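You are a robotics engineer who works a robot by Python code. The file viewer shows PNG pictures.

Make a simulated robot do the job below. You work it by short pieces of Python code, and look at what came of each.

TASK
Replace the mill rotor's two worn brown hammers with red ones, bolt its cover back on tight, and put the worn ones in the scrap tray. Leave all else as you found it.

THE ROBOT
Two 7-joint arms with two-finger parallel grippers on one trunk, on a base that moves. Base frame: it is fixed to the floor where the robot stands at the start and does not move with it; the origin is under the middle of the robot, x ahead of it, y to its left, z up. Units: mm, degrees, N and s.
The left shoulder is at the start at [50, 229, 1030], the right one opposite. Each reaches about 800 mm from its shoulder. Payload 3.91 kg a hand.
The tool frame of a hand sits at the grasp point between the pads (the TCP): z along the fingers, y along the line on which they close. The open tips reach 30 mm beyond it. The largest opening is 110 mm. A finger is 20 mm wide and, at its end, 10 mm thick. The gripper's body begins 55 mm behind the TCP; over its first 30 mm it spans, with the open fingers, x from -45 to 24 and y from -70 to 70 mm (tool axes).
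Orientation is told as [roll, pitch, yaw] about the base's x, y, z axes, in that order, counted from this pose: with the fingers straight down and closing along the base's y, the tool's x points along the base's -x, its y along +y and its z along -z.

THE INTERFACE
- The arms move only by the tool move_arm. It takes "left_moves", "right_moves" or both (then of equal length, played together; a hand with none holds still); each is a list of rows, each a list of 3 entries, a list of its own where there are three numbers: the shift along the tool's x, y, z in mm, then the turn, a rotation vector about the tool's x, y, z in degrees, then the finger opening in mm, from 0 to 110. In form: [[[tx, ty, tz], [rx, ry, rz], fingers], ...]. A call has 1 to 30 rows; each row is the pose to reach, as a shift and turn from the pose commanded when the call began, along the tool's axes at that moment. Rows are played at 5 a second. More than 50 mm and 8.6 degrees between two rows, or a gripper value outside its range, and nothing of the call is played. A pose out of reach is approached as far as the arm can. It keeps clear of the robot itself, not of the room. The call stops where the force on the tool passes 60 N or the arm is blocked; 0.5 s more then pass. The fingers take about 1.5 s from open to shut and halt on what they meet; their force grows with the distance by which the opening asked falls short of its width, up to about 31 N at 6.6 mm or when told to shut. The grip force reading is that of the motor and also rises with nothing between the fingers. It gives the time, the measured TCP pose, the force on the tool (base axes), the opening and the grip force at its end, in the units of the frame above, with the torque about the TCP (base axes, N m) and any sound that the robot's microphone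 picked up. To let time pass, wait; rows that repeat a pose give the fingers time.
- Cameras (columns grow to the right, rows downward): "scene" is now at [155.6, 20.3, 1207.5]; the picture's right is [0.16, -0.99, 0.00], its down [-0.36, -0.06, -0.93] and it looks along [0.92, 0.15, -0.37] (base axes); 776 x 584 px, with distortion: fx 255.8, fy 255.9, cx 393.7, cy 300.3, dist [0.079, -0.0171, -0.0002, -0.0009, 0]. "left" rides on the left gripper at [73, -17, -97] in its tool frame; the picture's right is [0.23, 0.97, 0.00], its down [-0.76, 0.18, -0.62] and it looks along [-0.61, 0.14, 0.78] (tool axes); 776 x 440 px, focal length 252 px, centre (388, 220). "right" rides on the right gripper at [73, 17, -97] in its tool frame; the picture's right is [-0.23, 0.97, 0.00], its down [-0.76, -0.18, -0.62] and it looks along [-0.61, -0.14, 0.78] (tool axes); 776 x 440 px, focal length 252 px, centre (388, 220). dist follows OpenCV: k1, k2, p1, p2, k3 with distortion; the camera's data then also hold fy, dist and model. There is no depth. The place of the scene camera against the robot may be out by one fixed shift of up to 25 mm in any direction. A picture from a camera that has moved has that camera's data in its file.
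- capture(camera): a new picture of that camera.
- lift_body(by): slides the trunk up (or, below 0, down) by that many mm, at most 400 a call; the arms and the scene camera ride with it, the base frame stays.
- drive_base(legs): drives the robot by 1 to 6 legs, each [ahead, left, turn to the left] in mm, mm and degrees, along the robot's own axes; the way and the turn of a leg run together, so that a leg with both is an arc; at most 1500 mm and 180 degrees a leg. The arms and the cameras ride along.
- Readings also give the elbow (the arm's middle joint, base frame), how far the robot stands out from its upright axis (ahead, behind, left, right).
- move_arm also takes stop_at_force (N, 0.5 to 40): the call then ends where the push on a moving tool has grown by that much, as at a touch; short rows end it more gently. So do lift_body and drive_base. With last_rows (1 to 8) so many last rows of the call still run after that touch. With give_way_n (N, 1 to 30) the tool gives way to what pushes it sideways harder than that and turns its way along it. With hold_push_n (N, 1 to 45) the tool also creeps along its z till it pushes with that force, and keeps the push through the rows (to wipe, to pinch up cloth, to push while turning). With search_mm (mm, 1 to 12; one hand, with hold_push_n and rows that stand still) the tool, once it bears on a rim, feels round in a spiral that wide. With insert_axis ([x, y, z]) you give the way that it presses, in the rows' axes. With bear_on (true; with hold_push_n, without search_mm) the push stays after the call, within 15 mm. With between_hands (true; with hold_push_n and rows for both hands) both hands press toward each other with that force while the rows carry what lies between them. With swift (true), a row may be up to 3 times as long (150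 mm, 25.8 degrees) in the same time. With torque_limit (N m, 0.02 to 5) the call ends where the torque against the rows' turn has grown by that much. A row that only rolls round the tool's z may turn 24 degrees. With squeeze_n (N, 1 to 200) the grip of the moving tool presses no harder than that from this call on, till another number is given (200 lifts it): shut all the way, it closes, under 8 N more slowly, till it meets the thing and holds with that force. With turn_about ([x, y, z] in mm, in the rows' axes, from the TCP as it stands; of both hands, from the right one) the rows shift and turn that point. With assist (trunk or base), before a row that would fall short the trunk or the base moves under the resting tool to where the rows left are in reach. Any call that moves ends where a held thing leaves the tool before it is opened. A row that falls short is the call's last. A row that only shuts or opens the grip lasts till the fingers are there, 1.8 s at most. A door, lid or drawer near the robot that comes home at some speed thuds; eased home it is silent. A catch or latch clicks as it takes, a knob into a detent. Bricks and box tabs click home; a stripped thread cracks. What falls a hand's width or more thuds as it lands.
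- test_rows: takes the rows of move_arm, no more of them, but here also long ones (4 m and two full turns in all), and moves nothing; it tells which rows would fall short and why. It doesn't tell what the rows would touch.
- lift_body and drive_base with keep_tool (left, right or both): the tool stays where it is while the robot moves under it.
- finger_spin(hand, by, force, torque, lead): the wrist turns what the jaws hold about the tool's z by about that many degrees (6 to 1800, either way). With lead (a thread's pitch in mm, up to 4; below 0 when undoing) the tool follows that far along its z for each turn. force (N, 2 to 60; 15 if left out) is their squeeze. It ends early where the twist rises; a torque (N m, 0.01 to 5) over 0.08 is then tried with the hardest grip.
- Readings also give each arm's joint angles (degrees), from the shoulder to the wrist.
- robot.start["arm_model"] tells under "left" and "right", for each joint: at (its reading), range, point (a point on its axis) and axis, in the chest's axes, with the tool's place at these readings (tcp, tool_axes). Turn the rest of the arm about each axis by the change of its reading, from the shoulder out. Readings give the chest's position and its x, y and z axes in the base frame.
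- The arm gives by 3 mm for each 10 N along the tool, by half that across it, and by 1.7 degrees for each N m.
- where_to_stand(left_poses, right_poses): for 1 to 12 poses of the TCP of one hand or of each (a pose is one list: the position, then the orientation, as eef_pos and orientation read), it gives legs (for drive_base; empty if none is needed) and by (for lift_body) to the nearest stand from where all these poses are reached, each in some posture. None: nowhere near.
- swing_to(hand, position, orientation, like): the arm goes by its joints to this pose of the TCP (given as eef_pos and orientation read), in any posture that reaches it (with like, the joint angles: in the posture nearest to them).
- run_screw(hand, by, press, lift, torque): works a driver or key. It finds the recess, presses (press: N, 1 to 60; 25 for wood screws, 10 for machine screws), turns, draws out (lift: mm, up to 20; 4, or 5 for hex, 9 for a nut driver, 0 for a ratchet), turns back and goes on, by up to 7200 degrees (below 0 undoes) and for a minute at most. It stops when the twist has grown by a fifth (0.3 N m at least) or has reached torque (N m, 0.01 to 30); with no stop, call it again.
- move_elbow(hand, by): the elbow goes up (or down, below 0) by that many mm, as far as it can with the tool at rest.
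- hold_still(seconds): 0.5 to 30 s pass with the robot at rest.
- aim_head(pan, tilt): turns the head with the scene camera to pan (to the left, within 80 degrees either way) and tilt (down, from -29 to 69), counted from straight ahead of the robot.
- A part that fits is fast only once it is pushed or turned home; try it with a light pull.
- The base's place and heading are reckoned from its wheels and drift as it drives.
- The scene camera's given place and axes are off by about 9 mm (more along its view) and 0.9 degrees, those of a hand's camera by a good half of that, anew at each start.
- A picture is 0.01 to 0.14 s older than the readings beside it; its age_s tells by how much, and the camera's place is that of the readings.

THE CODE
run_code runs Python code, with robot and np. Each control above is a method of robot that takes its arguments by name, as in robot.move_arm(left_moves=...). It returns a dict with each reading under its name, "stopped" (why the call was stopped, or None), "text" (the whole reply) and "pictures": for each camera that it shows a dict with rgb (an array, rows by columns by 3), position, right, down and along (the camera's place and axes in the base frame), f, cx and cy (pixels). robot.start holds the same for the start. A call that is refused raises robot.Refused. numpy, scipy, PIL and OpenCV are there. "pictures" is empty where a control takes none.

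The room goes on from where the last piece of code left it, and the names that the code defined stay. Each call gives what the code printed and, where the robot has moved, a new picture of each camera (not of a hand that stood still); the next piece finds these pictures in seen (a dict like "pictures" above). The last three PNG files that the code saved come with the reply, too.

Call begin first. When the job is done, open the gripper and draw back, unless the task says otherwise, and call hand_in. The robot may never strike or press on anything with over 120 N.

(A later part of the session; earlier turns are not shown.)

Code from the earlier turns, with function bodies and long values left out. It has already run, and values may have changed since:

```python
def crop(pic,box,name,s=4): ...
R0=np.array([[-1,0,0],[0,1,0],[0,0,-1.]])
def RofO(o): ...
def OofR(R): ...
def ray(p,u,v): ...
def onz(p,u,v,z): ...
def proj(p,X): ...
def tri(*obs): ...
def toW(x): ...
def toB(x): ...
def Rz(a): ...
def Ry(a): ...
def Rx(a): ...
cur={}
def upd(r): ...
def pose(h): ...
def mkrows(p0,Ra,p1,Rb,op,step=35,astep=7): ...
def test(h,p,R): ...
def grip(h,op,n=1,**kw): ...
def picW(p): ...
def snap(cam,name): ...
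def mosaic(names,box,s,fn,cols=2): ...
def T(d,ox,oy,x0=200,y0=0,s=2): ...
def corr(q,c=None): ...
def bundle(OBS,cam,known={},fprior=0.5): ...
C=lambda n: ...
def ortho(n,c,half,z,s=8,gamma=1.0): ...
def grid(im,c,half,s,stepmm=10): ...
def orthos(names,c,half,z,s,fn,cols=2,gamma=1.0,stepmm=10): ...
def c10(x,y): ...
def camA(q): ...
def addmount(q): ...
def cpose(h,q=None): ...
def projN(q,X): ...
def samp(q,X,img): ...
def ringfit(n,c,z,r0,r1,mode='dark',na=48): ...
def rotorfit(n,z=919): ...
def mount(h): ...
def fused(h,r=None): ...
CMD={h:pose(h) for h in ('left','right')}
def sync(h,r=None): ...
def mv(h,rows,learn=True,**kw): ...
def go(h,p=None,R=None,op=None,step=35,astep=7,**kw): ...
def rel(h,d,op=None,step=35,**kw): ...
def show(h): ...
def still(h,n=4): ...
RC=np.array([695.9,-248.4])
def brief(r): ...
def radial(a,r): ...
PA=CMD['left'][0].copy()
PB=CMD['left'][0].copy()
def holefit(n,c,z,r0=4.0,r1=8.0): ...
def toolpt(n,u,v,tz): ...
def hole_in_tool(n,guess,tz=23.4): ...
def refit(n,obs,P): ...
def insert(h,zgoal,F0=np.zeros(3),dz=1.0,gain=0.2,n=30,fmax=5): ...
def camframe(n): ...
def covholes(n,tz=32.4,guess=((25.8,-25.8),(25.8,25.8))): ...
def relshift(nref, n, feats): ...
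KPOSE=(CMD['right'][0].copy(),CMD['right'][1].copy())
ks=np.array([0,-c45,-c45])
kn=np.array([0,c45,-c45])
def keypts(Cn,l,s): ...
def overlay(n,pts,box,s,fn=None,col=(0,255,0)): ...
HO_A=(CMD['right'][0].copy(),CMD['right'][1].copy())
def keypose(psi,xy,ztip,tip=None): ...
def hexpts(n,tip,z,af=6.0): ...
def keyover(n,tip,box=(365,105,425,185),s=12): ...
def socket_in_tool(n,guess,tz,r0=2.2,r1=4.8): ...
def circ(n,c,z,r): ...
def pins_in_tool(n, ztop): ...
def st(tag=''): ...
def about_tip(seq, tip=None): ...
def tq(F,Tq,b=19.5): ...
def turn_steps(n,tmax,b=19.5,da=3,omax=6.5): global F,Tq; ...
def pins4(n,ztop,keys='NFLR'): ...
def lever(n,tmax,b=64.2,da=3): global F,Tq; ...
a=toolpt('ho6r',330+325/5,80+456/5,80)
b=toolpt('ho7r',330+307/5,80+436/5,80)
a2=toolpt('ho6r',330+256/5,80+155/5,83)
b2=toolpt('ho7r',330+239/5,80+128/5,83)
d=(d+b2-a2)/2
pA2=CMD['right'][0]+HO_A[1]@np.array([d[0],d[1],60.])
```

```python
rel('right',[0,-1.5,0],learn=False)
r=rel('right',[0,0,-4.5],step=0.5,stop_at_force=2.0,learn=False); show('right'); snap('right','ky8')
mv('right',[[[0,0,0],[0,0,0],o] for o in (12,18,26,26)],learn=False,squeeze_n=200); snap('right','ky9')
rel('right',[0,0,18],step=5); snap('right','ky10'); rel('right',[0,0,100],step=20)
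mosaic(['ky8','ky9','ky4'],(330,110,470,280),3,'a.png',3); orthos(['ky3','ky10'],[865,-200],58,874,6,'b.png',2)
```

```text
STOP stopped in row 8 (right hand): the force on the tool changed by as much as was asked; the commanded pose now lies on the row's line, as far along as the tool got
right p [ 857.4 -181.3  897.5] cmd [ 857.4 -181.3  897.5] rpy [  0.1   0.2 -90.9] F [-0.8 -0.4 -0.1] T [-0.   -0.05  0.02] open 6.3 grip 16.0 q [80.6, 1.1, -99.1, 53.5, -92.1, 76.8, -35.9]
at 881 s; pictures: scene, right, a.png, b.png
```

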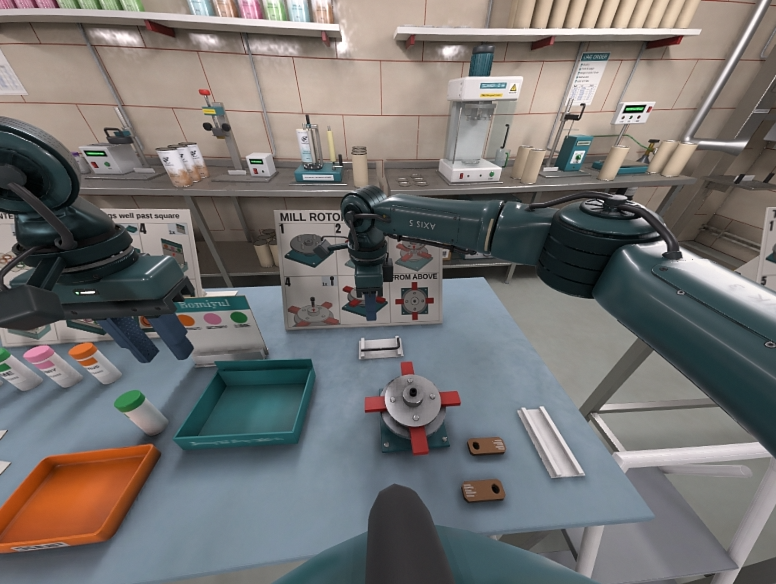

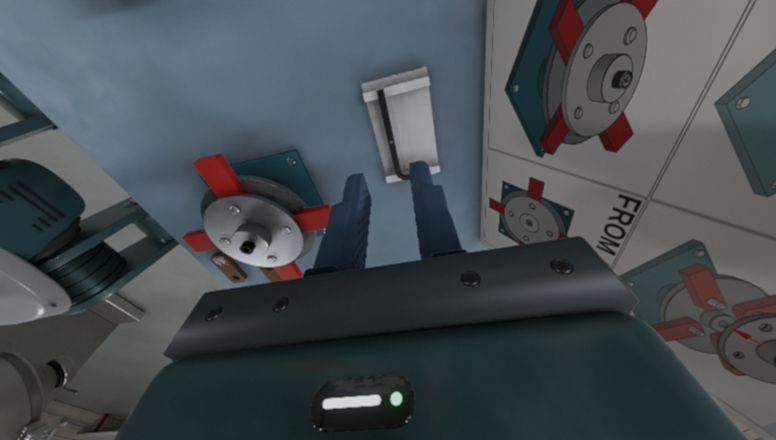

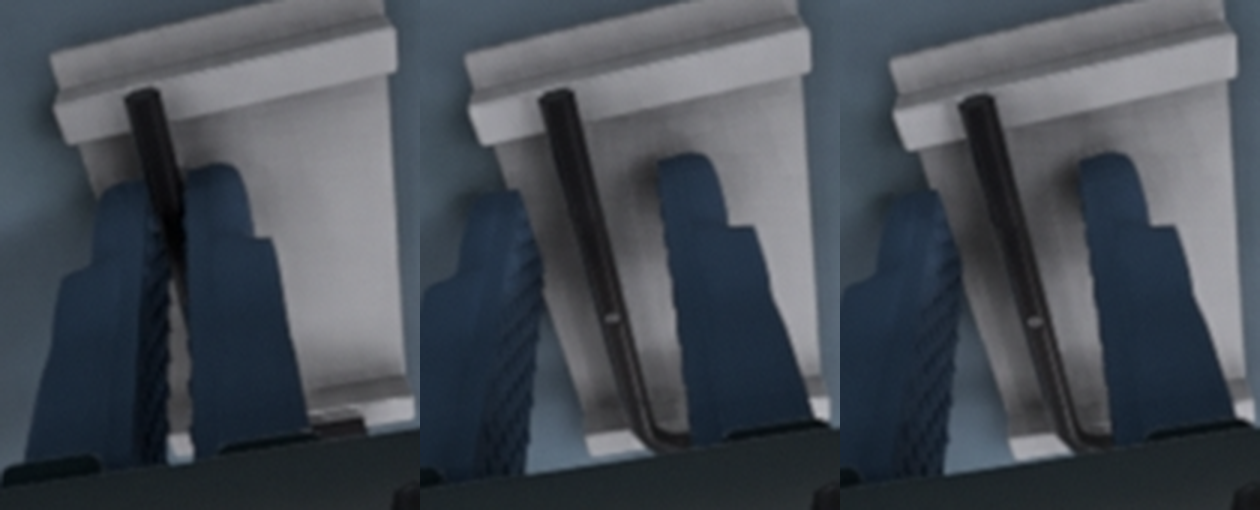

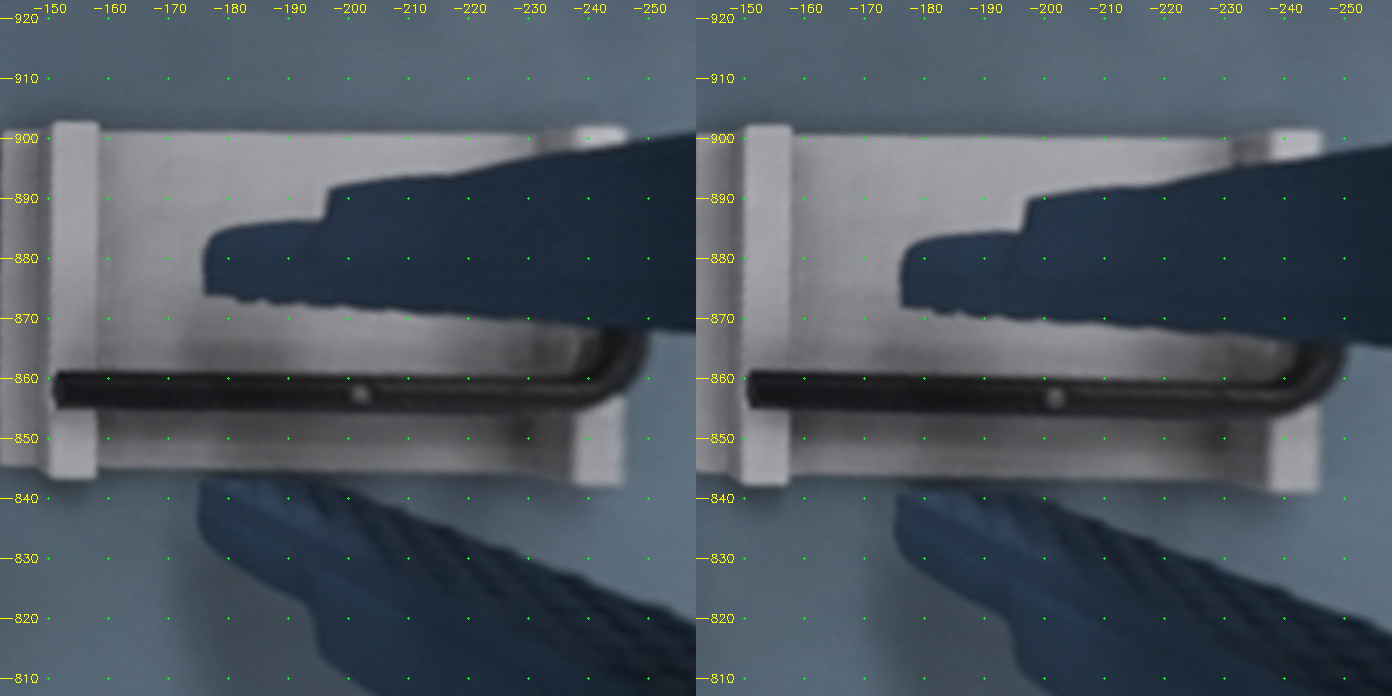

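```python
go('right',[760,-380,1080],None,step=25); go('right',[660,-560,1120],None,op=110,step=25); show('right')
snap('left','tr1')
t=test('left',[620,230,1050],R0); print(t)
go('left',[620,230,1050],R0,op=110); upd(robot.hold_still(seconds=0.5)); snap('left','tr2'); show('left')
orthos(['tr1','tr2'],[620,245],115,888,3,'a.png',2,stepmm=20)
```

```text
right p [ 659.1 -559.3 1119.9] cmd [ 659.8 -559.9 1120. ] rpy [  0.1  -0.1 -90.8] F [ 0.3  0.5 -0.8] T [-0.03  0.02  0.  ] open 109.8 grip 0.0 q [104.0, 82.0, -84.9, 118.7, -79.0, 105.5, -51.1]
every row is in reach
left p [ 620.1  228.7 1049.6] cmd [ 620.   229.8 1049.9] rpy [ 0.2 -0.4  0.1] F [-0.7  0.2  0.8] T [0.02 0.01 0.01] open 110.4 grip 0.1 q [87.9, 96.7, -81.7, 124.6, -86.7, 94.7, -151.7]
at 888 s; pictures: scene, right, left, a.png
```

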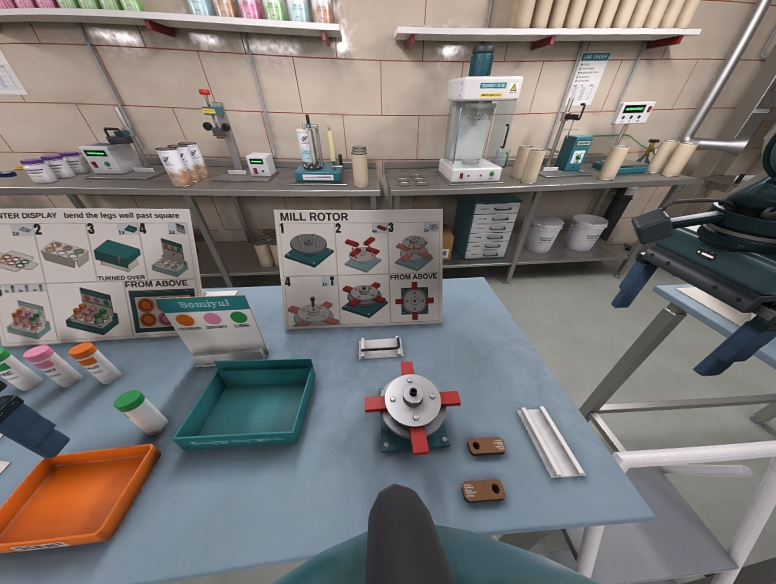

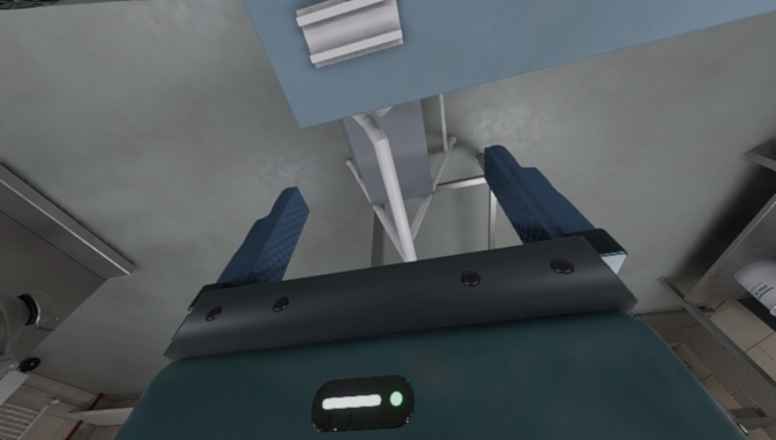

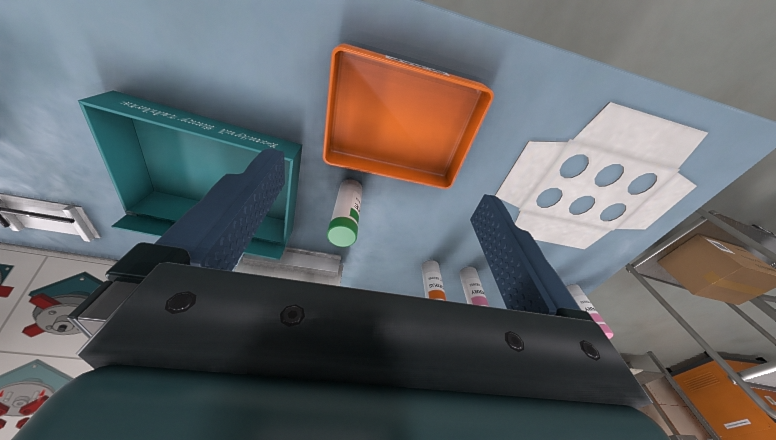

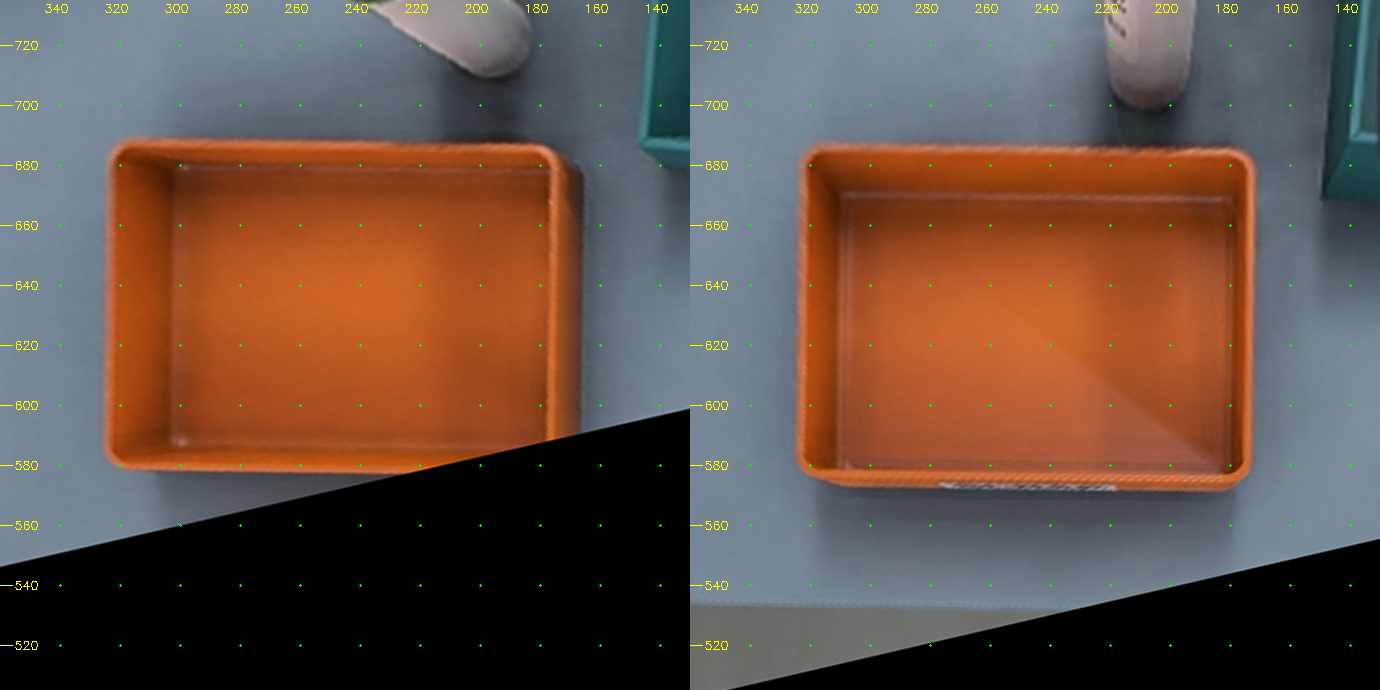

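```python
def gochk(h,p,R,**kw):
    t=test(h,p,R)
    if 'every' not in t: print(t); raise Exception('reach')
    return go(h,p,R,**kw)
R89=Rz(89)@R0
gochk('left',[670,0,1050],Rz(45)@R0,op=44); gochk('left',[600,-250,1030],R89); gochk('left',[*PA[:2],960],R89); gochk('left',[*PA[:2],912],R89,step=15); show('left'); snap('left','t')
r=go('left',[*PA[:2],890.5],R89,step=2,stop_at_force=3); show('left'); snap('left','t2')
mosaic(['pa','t2'],(310,90,470,260),4,'a.png')
```

```text
left p [ 568.3 -336.5  912.5] cmd [ 569.7 -335.6  912.1] rpy [ 0.  -0.1 89. ] F [-0.1  0.2 -0.2] T [ 0.05 -0.    0.  ] open 44.3 grip 0.0 q [76.8, -13.6, -102.5, 93.4, -103.4, 81.8, 18.6]
left p [ 570.8 -334.8  890.1] cmd [ 570.1 -335.3  890.4] rpy [ 0.  -0.1 89. ] F [ 0.  -0.3  0.4] T [ 0.03  0.01 -0.03] open 44.3 grip 0.1 q [74.9, -13.4, -104.8, 91.9, -105.2, 79.7, 17.7]
at 897 s; pictures: scene, left, a.png
```

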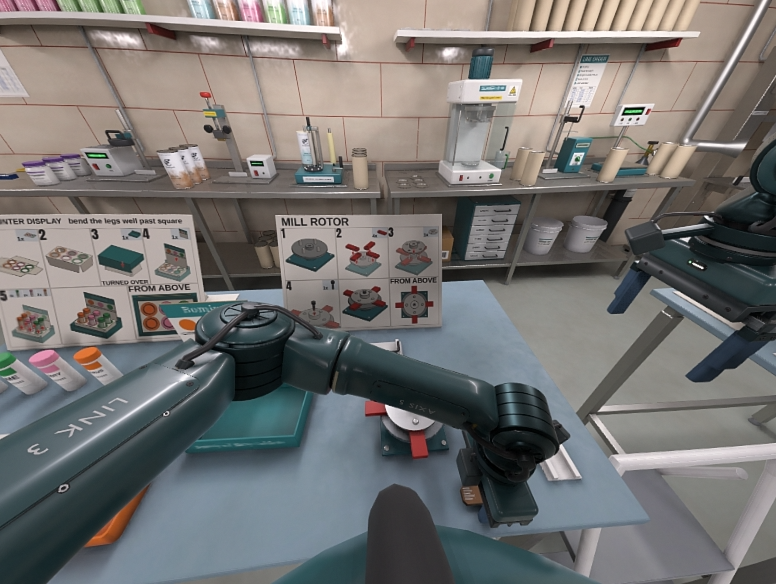

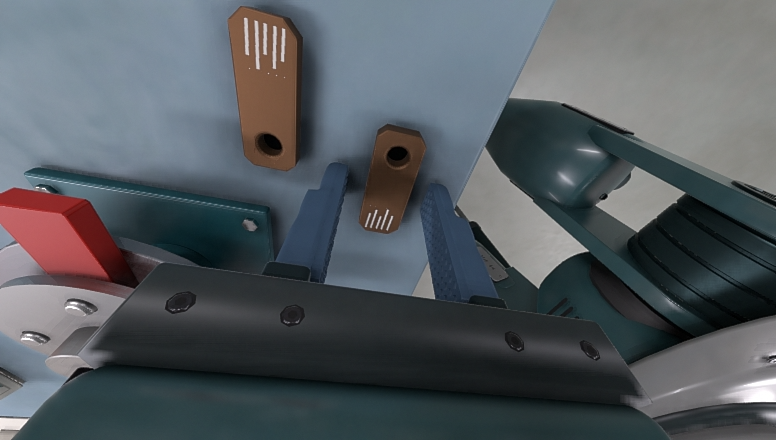

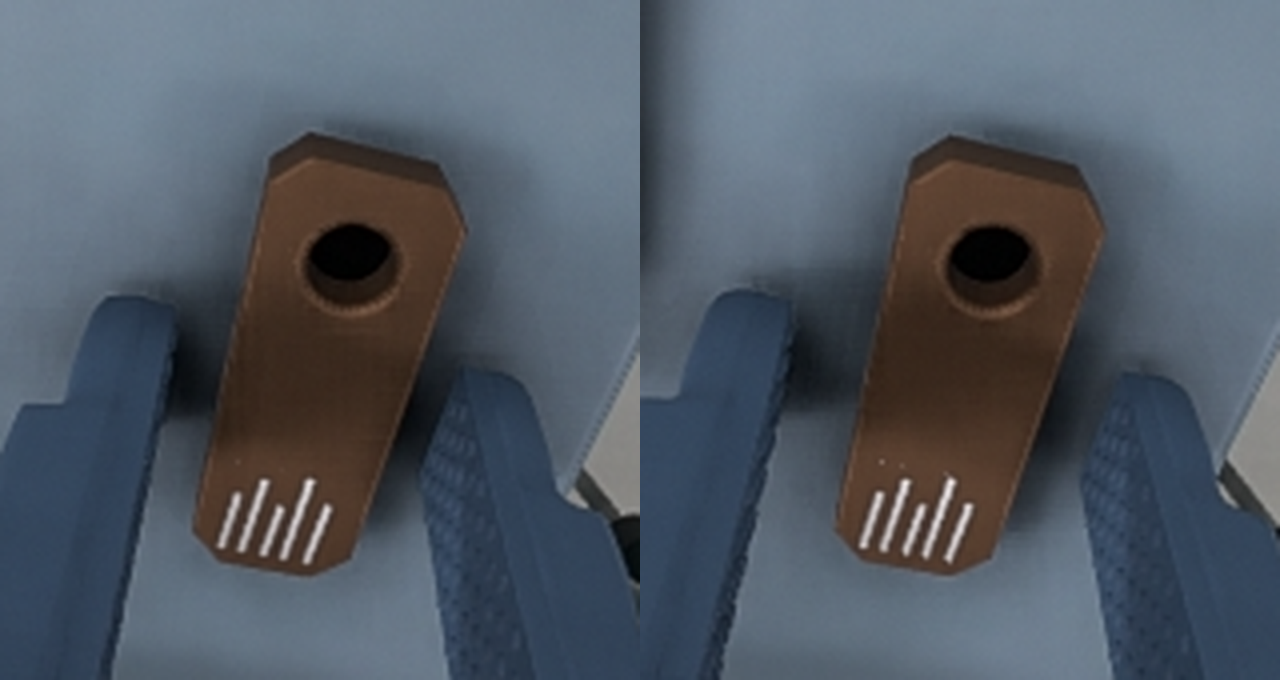

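```python
def to_tray(v,u=630):
    grip('left',0,2,learn=False); show('left')
    assert 21<cur['left_opening']<26
    rel('left',[0,0,20],step=5); rel('left',[0,0,120],step=25)
    gochk('left',[600,-250,1030],R89,step=25); gochk('left',[670,0,1040],Rz(45)@R0,step=25); gochk('left',[u,v,1030],Rz(-1)@R0,step=25)
    gochk('left',[u,v,935],Rz(-1)@R0,step=20); show('left'); snap('left','t')
    r=go('left',[u,v,885],None,step=2,stop_at_force=2.5); show('left'); snap('left','t2')
    return r
r=to_tray(278)
```

```text
left p [ 570.7 -334.9  890.1] cmd [ 570.1 -335.3  890.4] rpy [ 0.  -0.1 89. ] F [-0.2 -0.8 -0.9] T [0.02 0.01 0.01] open 23.2 grip 30.7 q [74.9, -13.4, -104.8, 91.9, -105.2, 79.7, 17.7]
left p [627.2 278.5 933.1] cmd [629.5 278.1 934.7] rpy [ 0.2  0.1 -0.7] F [ 0.1 -0.2 -0.8] T [0.   0.01 0.02] open 23.2 grip 31.2 q [70.7, 95.2, -90.2, 113.1, -96.3, 71.6, -161.6]
STOP stopped in row 22 (left hand): the force on the tool changed by as much as was asked; the commanded pose now lies on the row's line, as far along as the tool got
left p [630.5 275.8 895. ] cmd [630.5 275.8 895. ] rpy [-0.3  0.  -1.1] F [1.3 0.6 0.8] T [ 0.04 -0.02 -0.01] open 23.2 grip 30.8 q [66.9, 92.2, -93.0, 110.2, -98.4, 65.3, -161.3]
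at 913 s; pictures: scene, left
```

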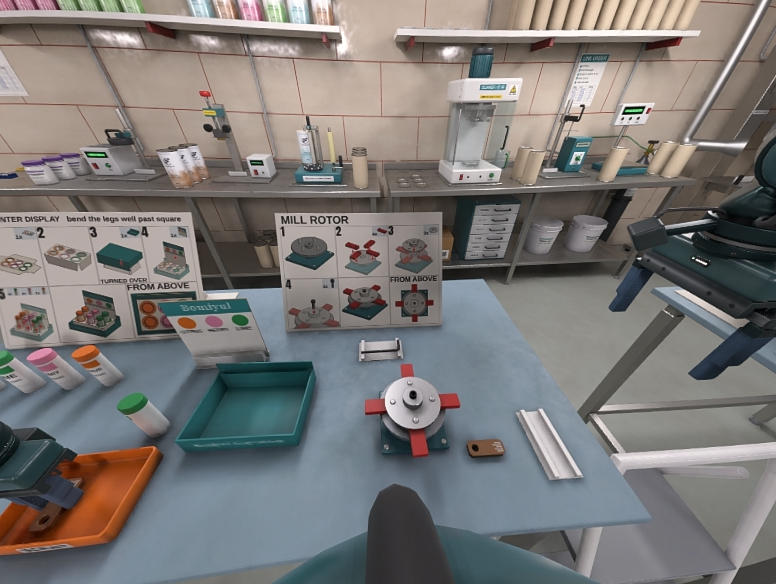

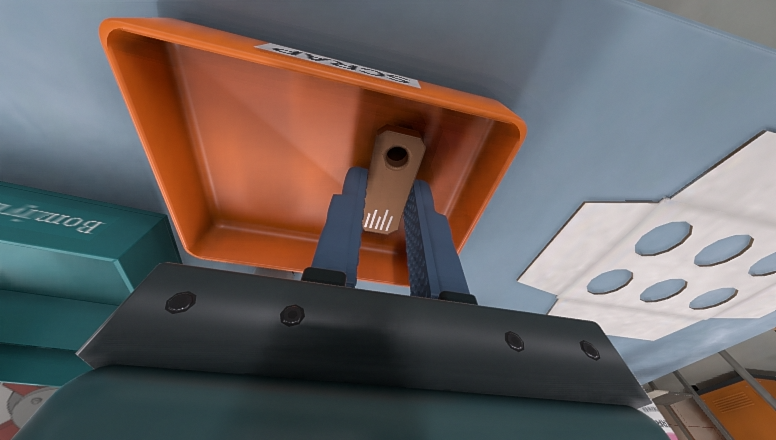

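```python
grip('left',34,2,learn=False); rel('left',[0,0,50],step=12); rel('left',[0,0,90],step=25)
gochk('left',[670,0,1050],Rz(45)@R0,op=44); gochk('left',[620,-250,1030],R89); gochk('left',[*PB[:2],1000],R89); gochk('left',[*PB[:2],912],R89,step=15); show('left')
r=go('left',[*PB[:2],891],R89,step=2,stop_at_force=3); show('left'); snap('left','t2')
mosaic(['pb','t2'],(310,110,470,280),4,'a.png')
```

```text
!! off by [-2.8 -2.2 -2.7]
left p [ 630.4 -372.4  913.5] cmd [ 629.8 -373.8  912.3] rpy [ 0.   0.1 88.8] F [-0.4  0.5 -0.2] T [-0.    0.04 -0.01] open 44.2 grip 0.1 q [72.8, -17.8, -96.1, 75.4, -105.7, 85.2, 3.8]
left p [ 631.  -372.8  892.9] cmd [ 629.9 -373.9  891.3] rpy [ 0.   0.1 88.8] F [-0.  -0.9  0.4] T [ 0.    0.01 -0.02] open 44.2 grip 0.1 q [70.9, -18.1, -98.1, 73.5, -106.9, 83.0, 3.0]
at 927 s; pictures: scene, left, a.png
```

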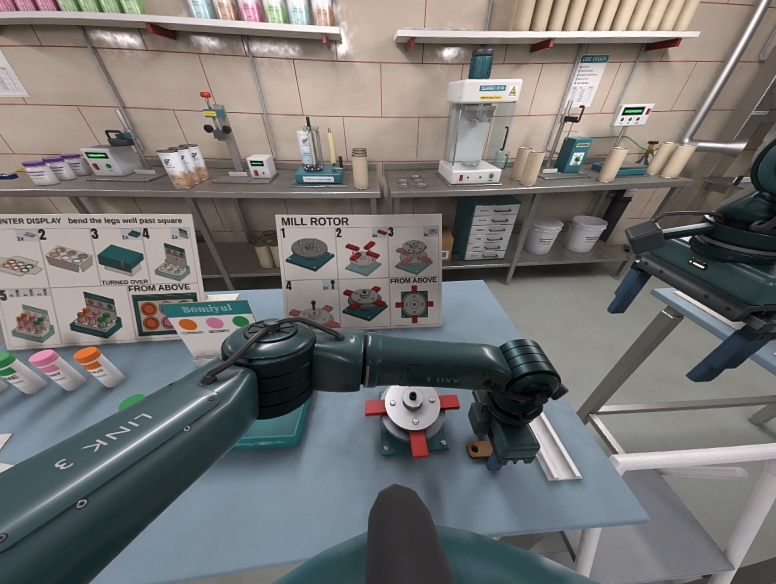

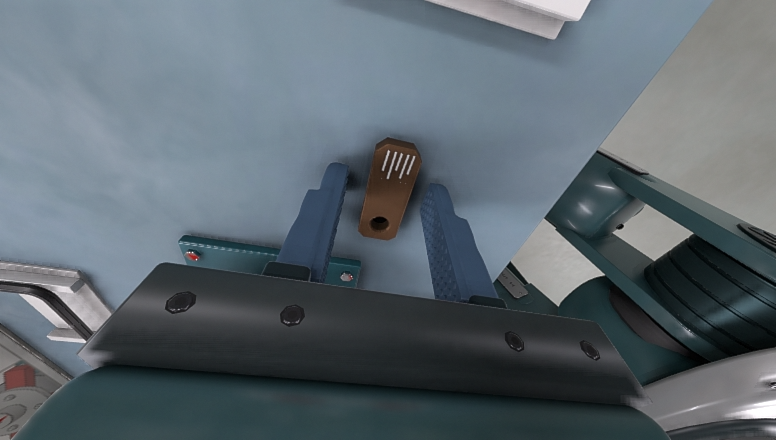

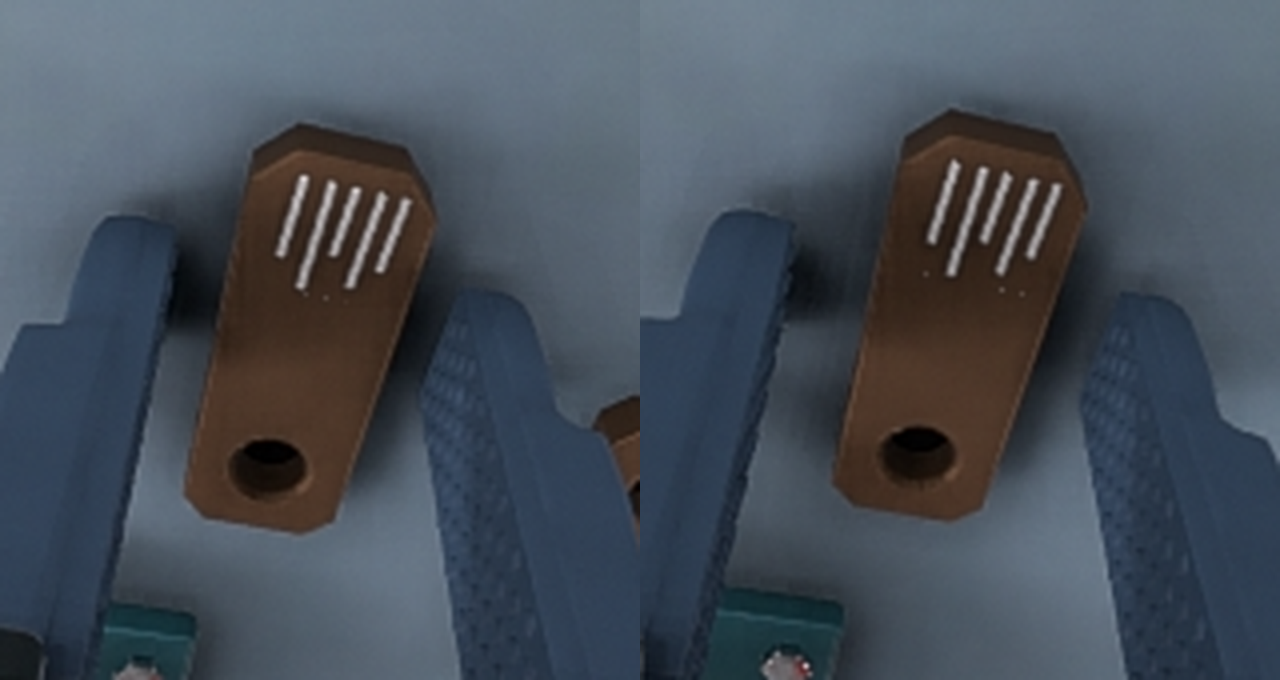

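```python
rel('left',[0,0,-1],learn=False)
r=to_tray(222,627)
```

```text
left p [ 631.3 -373.7  892.2] cmd [ 629.9 -373.9  890.3] rpy [ 0.   0.1 88.8] F [-0.6 -0.8  0.2] T [0.04 0.02 0.  ] open 23.2 grip 30.8 q [70.8, -18.2, -98.2, 73.4, -107.0, 82.9, 2.9]
!! off by [2.7 2.1 2.8]
!! off by [-4.2  0.4 -0.2]
left p [629.9 221.6 934.1] cmd [628.  221.9 934.7] rpy [-0.2  0.3 -1.2] F [ 0.2 -0.6 -0.9] T [0.   0.01 0.03] open 23.2 grip 31.7 q [62.7, 91.4, -82.7, 120.5, -99.6, 72.6, -150.5]
STOP stopped in row 21 (left hand): the force on the tool changed by as much as was asked; the commanded pose now lies on the row's line, as far along as the tool got
left p [628.5 222.9 896. ] cmd [628.5 222.9 896. ] rpy [-0.1  0.2 -1.2] F [-0.1  0.2  1.5] T [ 0.01 -0.   -0.04] open 23.2 grip 31.3 q [58.8, 88.8, -85.4, 117.7, -103.5, 67.0, -149.4]
at 944 s; pictures: scene, left
```

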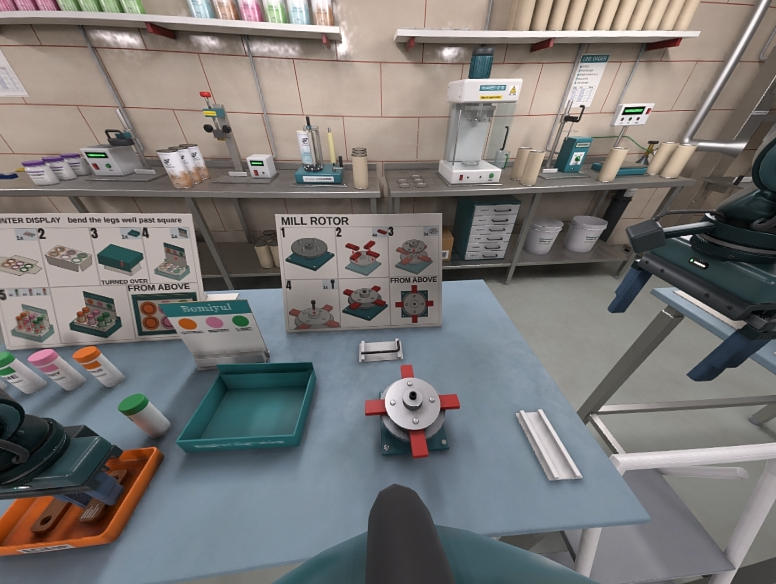

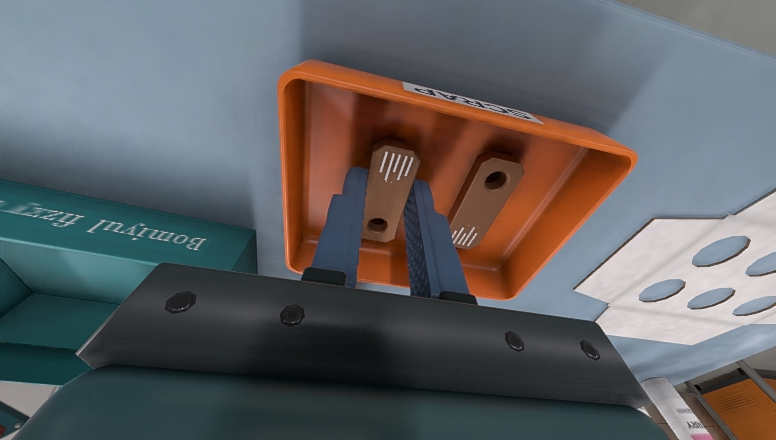

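```python
grip('left',34,2,learn=False); rel('left',[0,0,50],step=12); rel('left',[0,0,90],step=25,op=110); snap('left','fin_tray')
gochk('left',[680,0,1060],Rz(60)@R0); gochk('left',[694,-247,1030],Rz(150)@R0); gochk('left',[694,-247,1005],Rz(180)@R0); upd(robot.hold_still(seconds=0.5)); snap('left','f1')
gochk('left',[694,-247,990],Rz(180)@R0); upd(robot.hold_still(seconds=0.5)); snap('left','f2')
orthos(['l5','x0','f2'],RC,10,942,20,'a.png',3,0.45,5)
mosaic(['m3','f1'],(250,0,530,250),3,'b.png')
orthos(['tr2','fin_tray'],[620,245],115,888,3,'c.png',2,stepmm=20)
```

```text
at 956 s; pictures: scene, left, a.png, b.png, c.png
```

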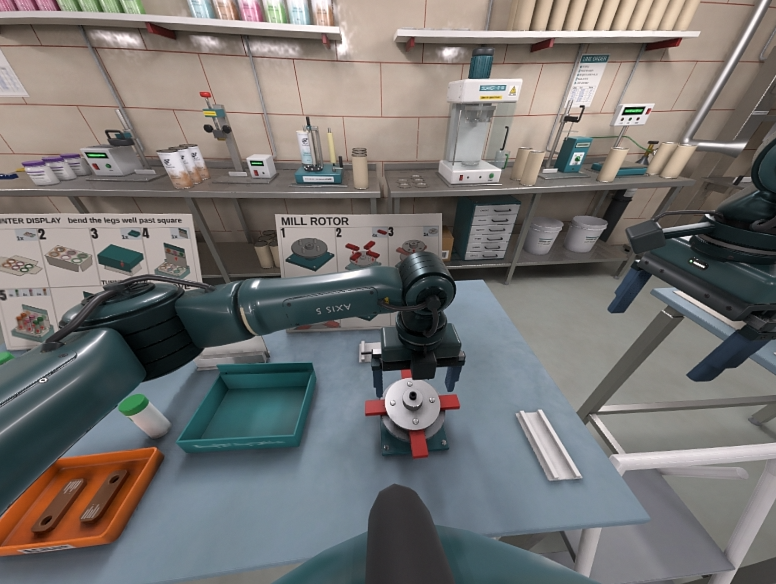

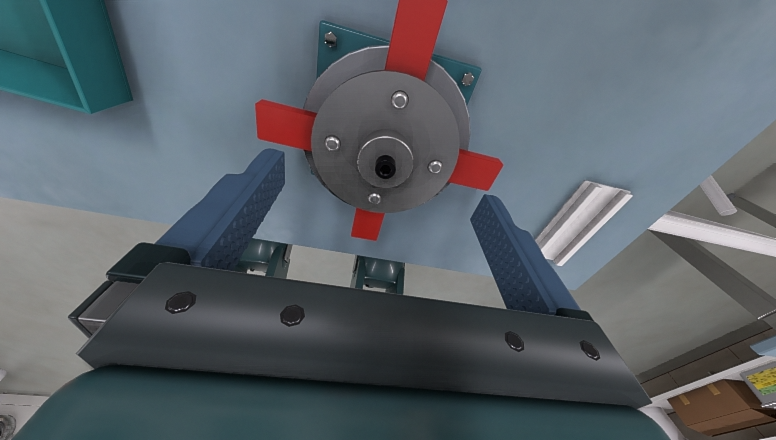

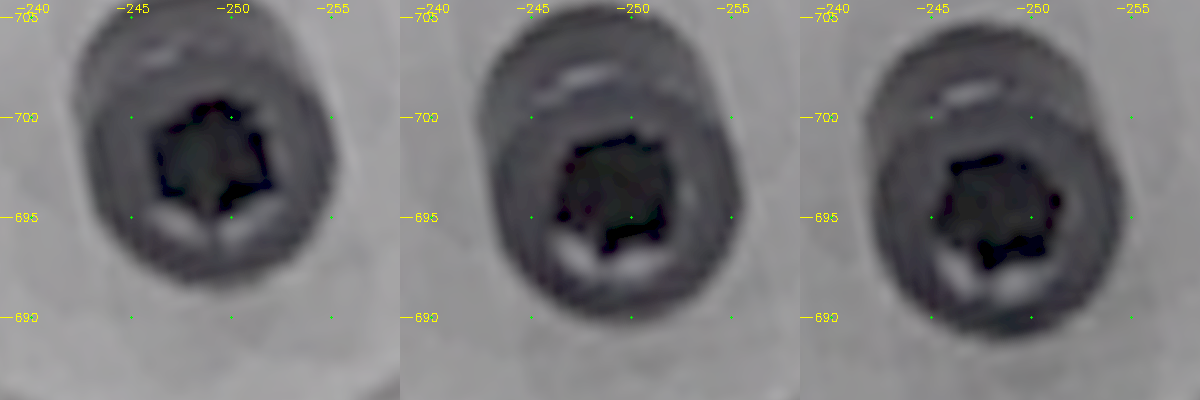

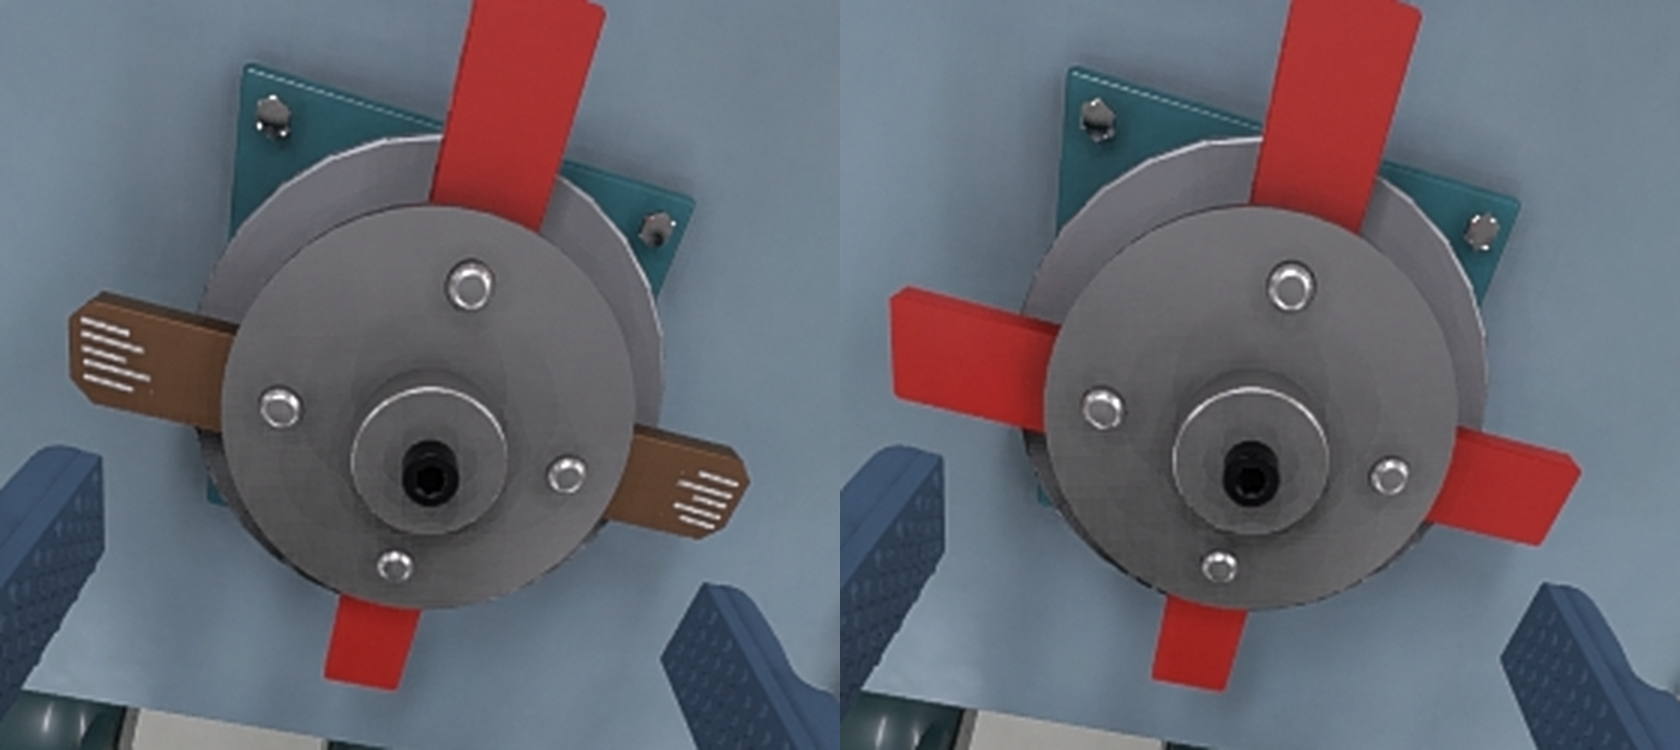

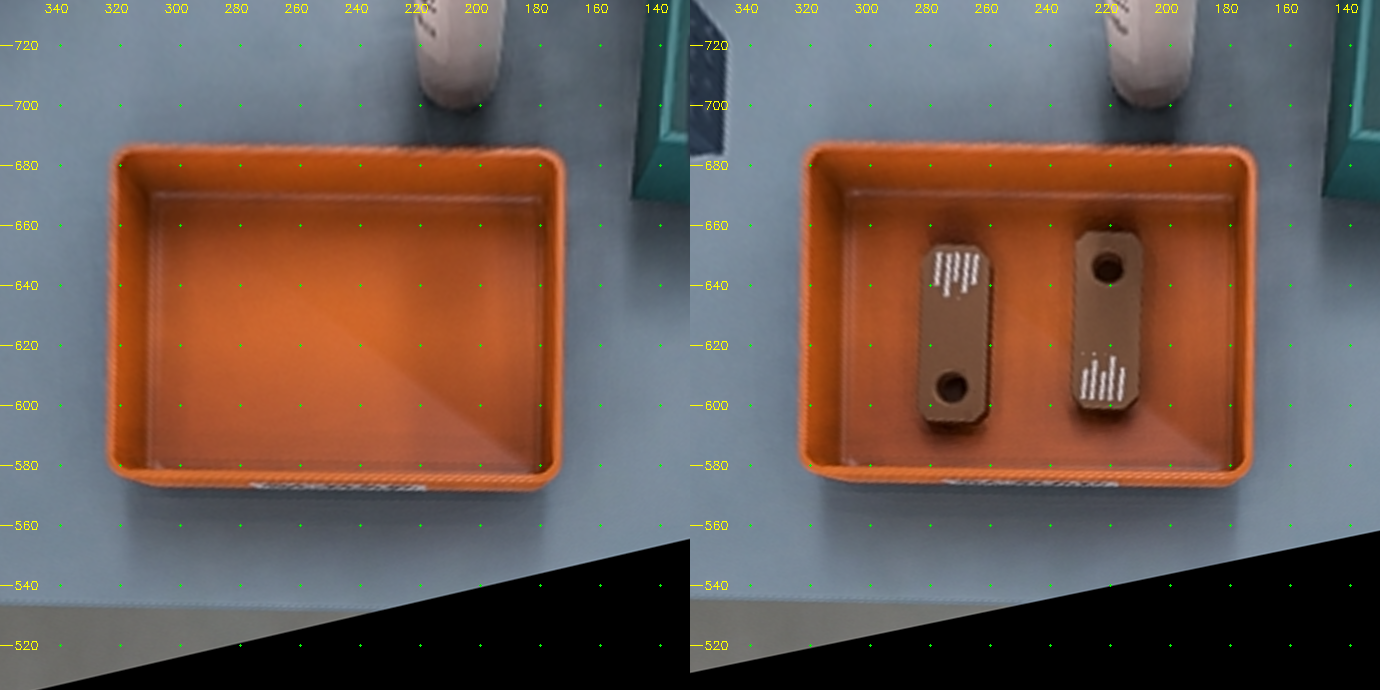

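```python
rel('left',[0,0,110],step=25); gochk('left',[680,-100,1130],Rz(90)@R0); gochk('left',[640,150,1170],Rz(20)@R0,op=110); show('left')
rel('right',[-20,0,60]); show('right'); upd(robot.hold_still(seconds=2))
```

```text
!! off by [ 2.1 -1.8 -3.3]
left p [ 642.1  148.2 1166.7] cmd [ 642.1  148.2 1166.7] rpy [-0.2  0.3 20. ] F [ 0.7 -0.2 -0.2] T [-0.01 -0.01 -0.01] open 110.1 grip 0.0 q [93.2, 78.1, -65.6, 122.3, -73.5, 112.6, -112.2]
!! off by [0.4 3.4 2.2]
right p [ 640.2 -556.5 1182.2] cmd [ 640.2 -556.5 1182.2] rpy [  0.1  -0.1 -91. ] F [-0.4 -0.2  0.2] T [0.04 0.   0.03] open 109.8 grip 0.1 q [104.5, 81.1, -75.4, 118.6, -73.4, 113.9, -48.0]
at 965 s; pictures: scene, right, left
```

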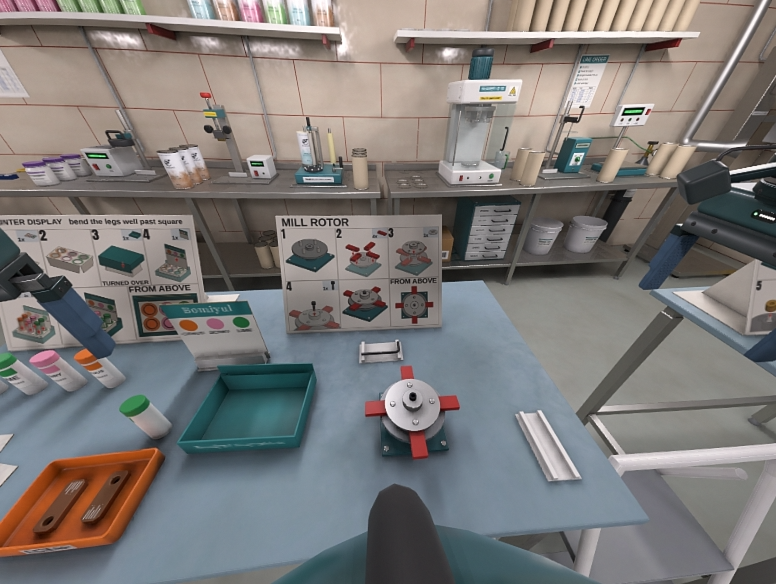

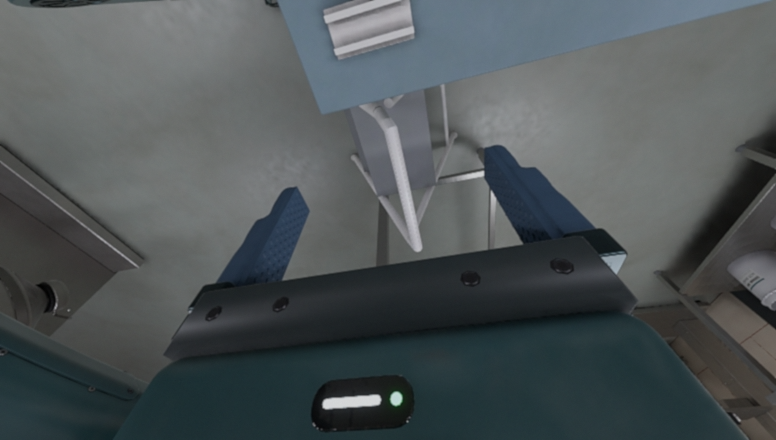

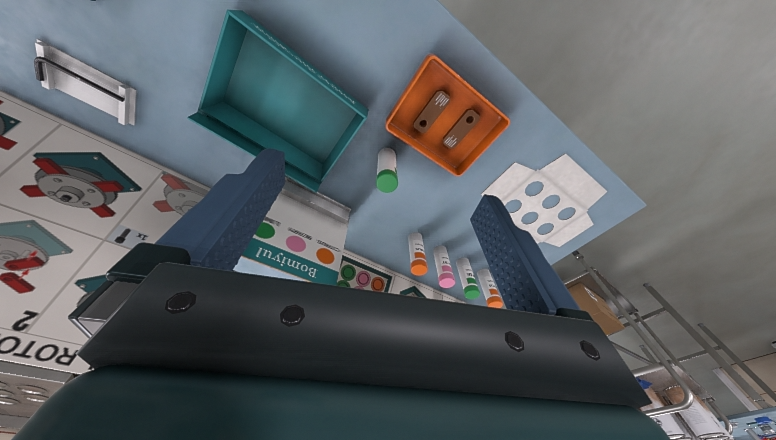

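Request:
hand_in()

```text
Handed in.
```

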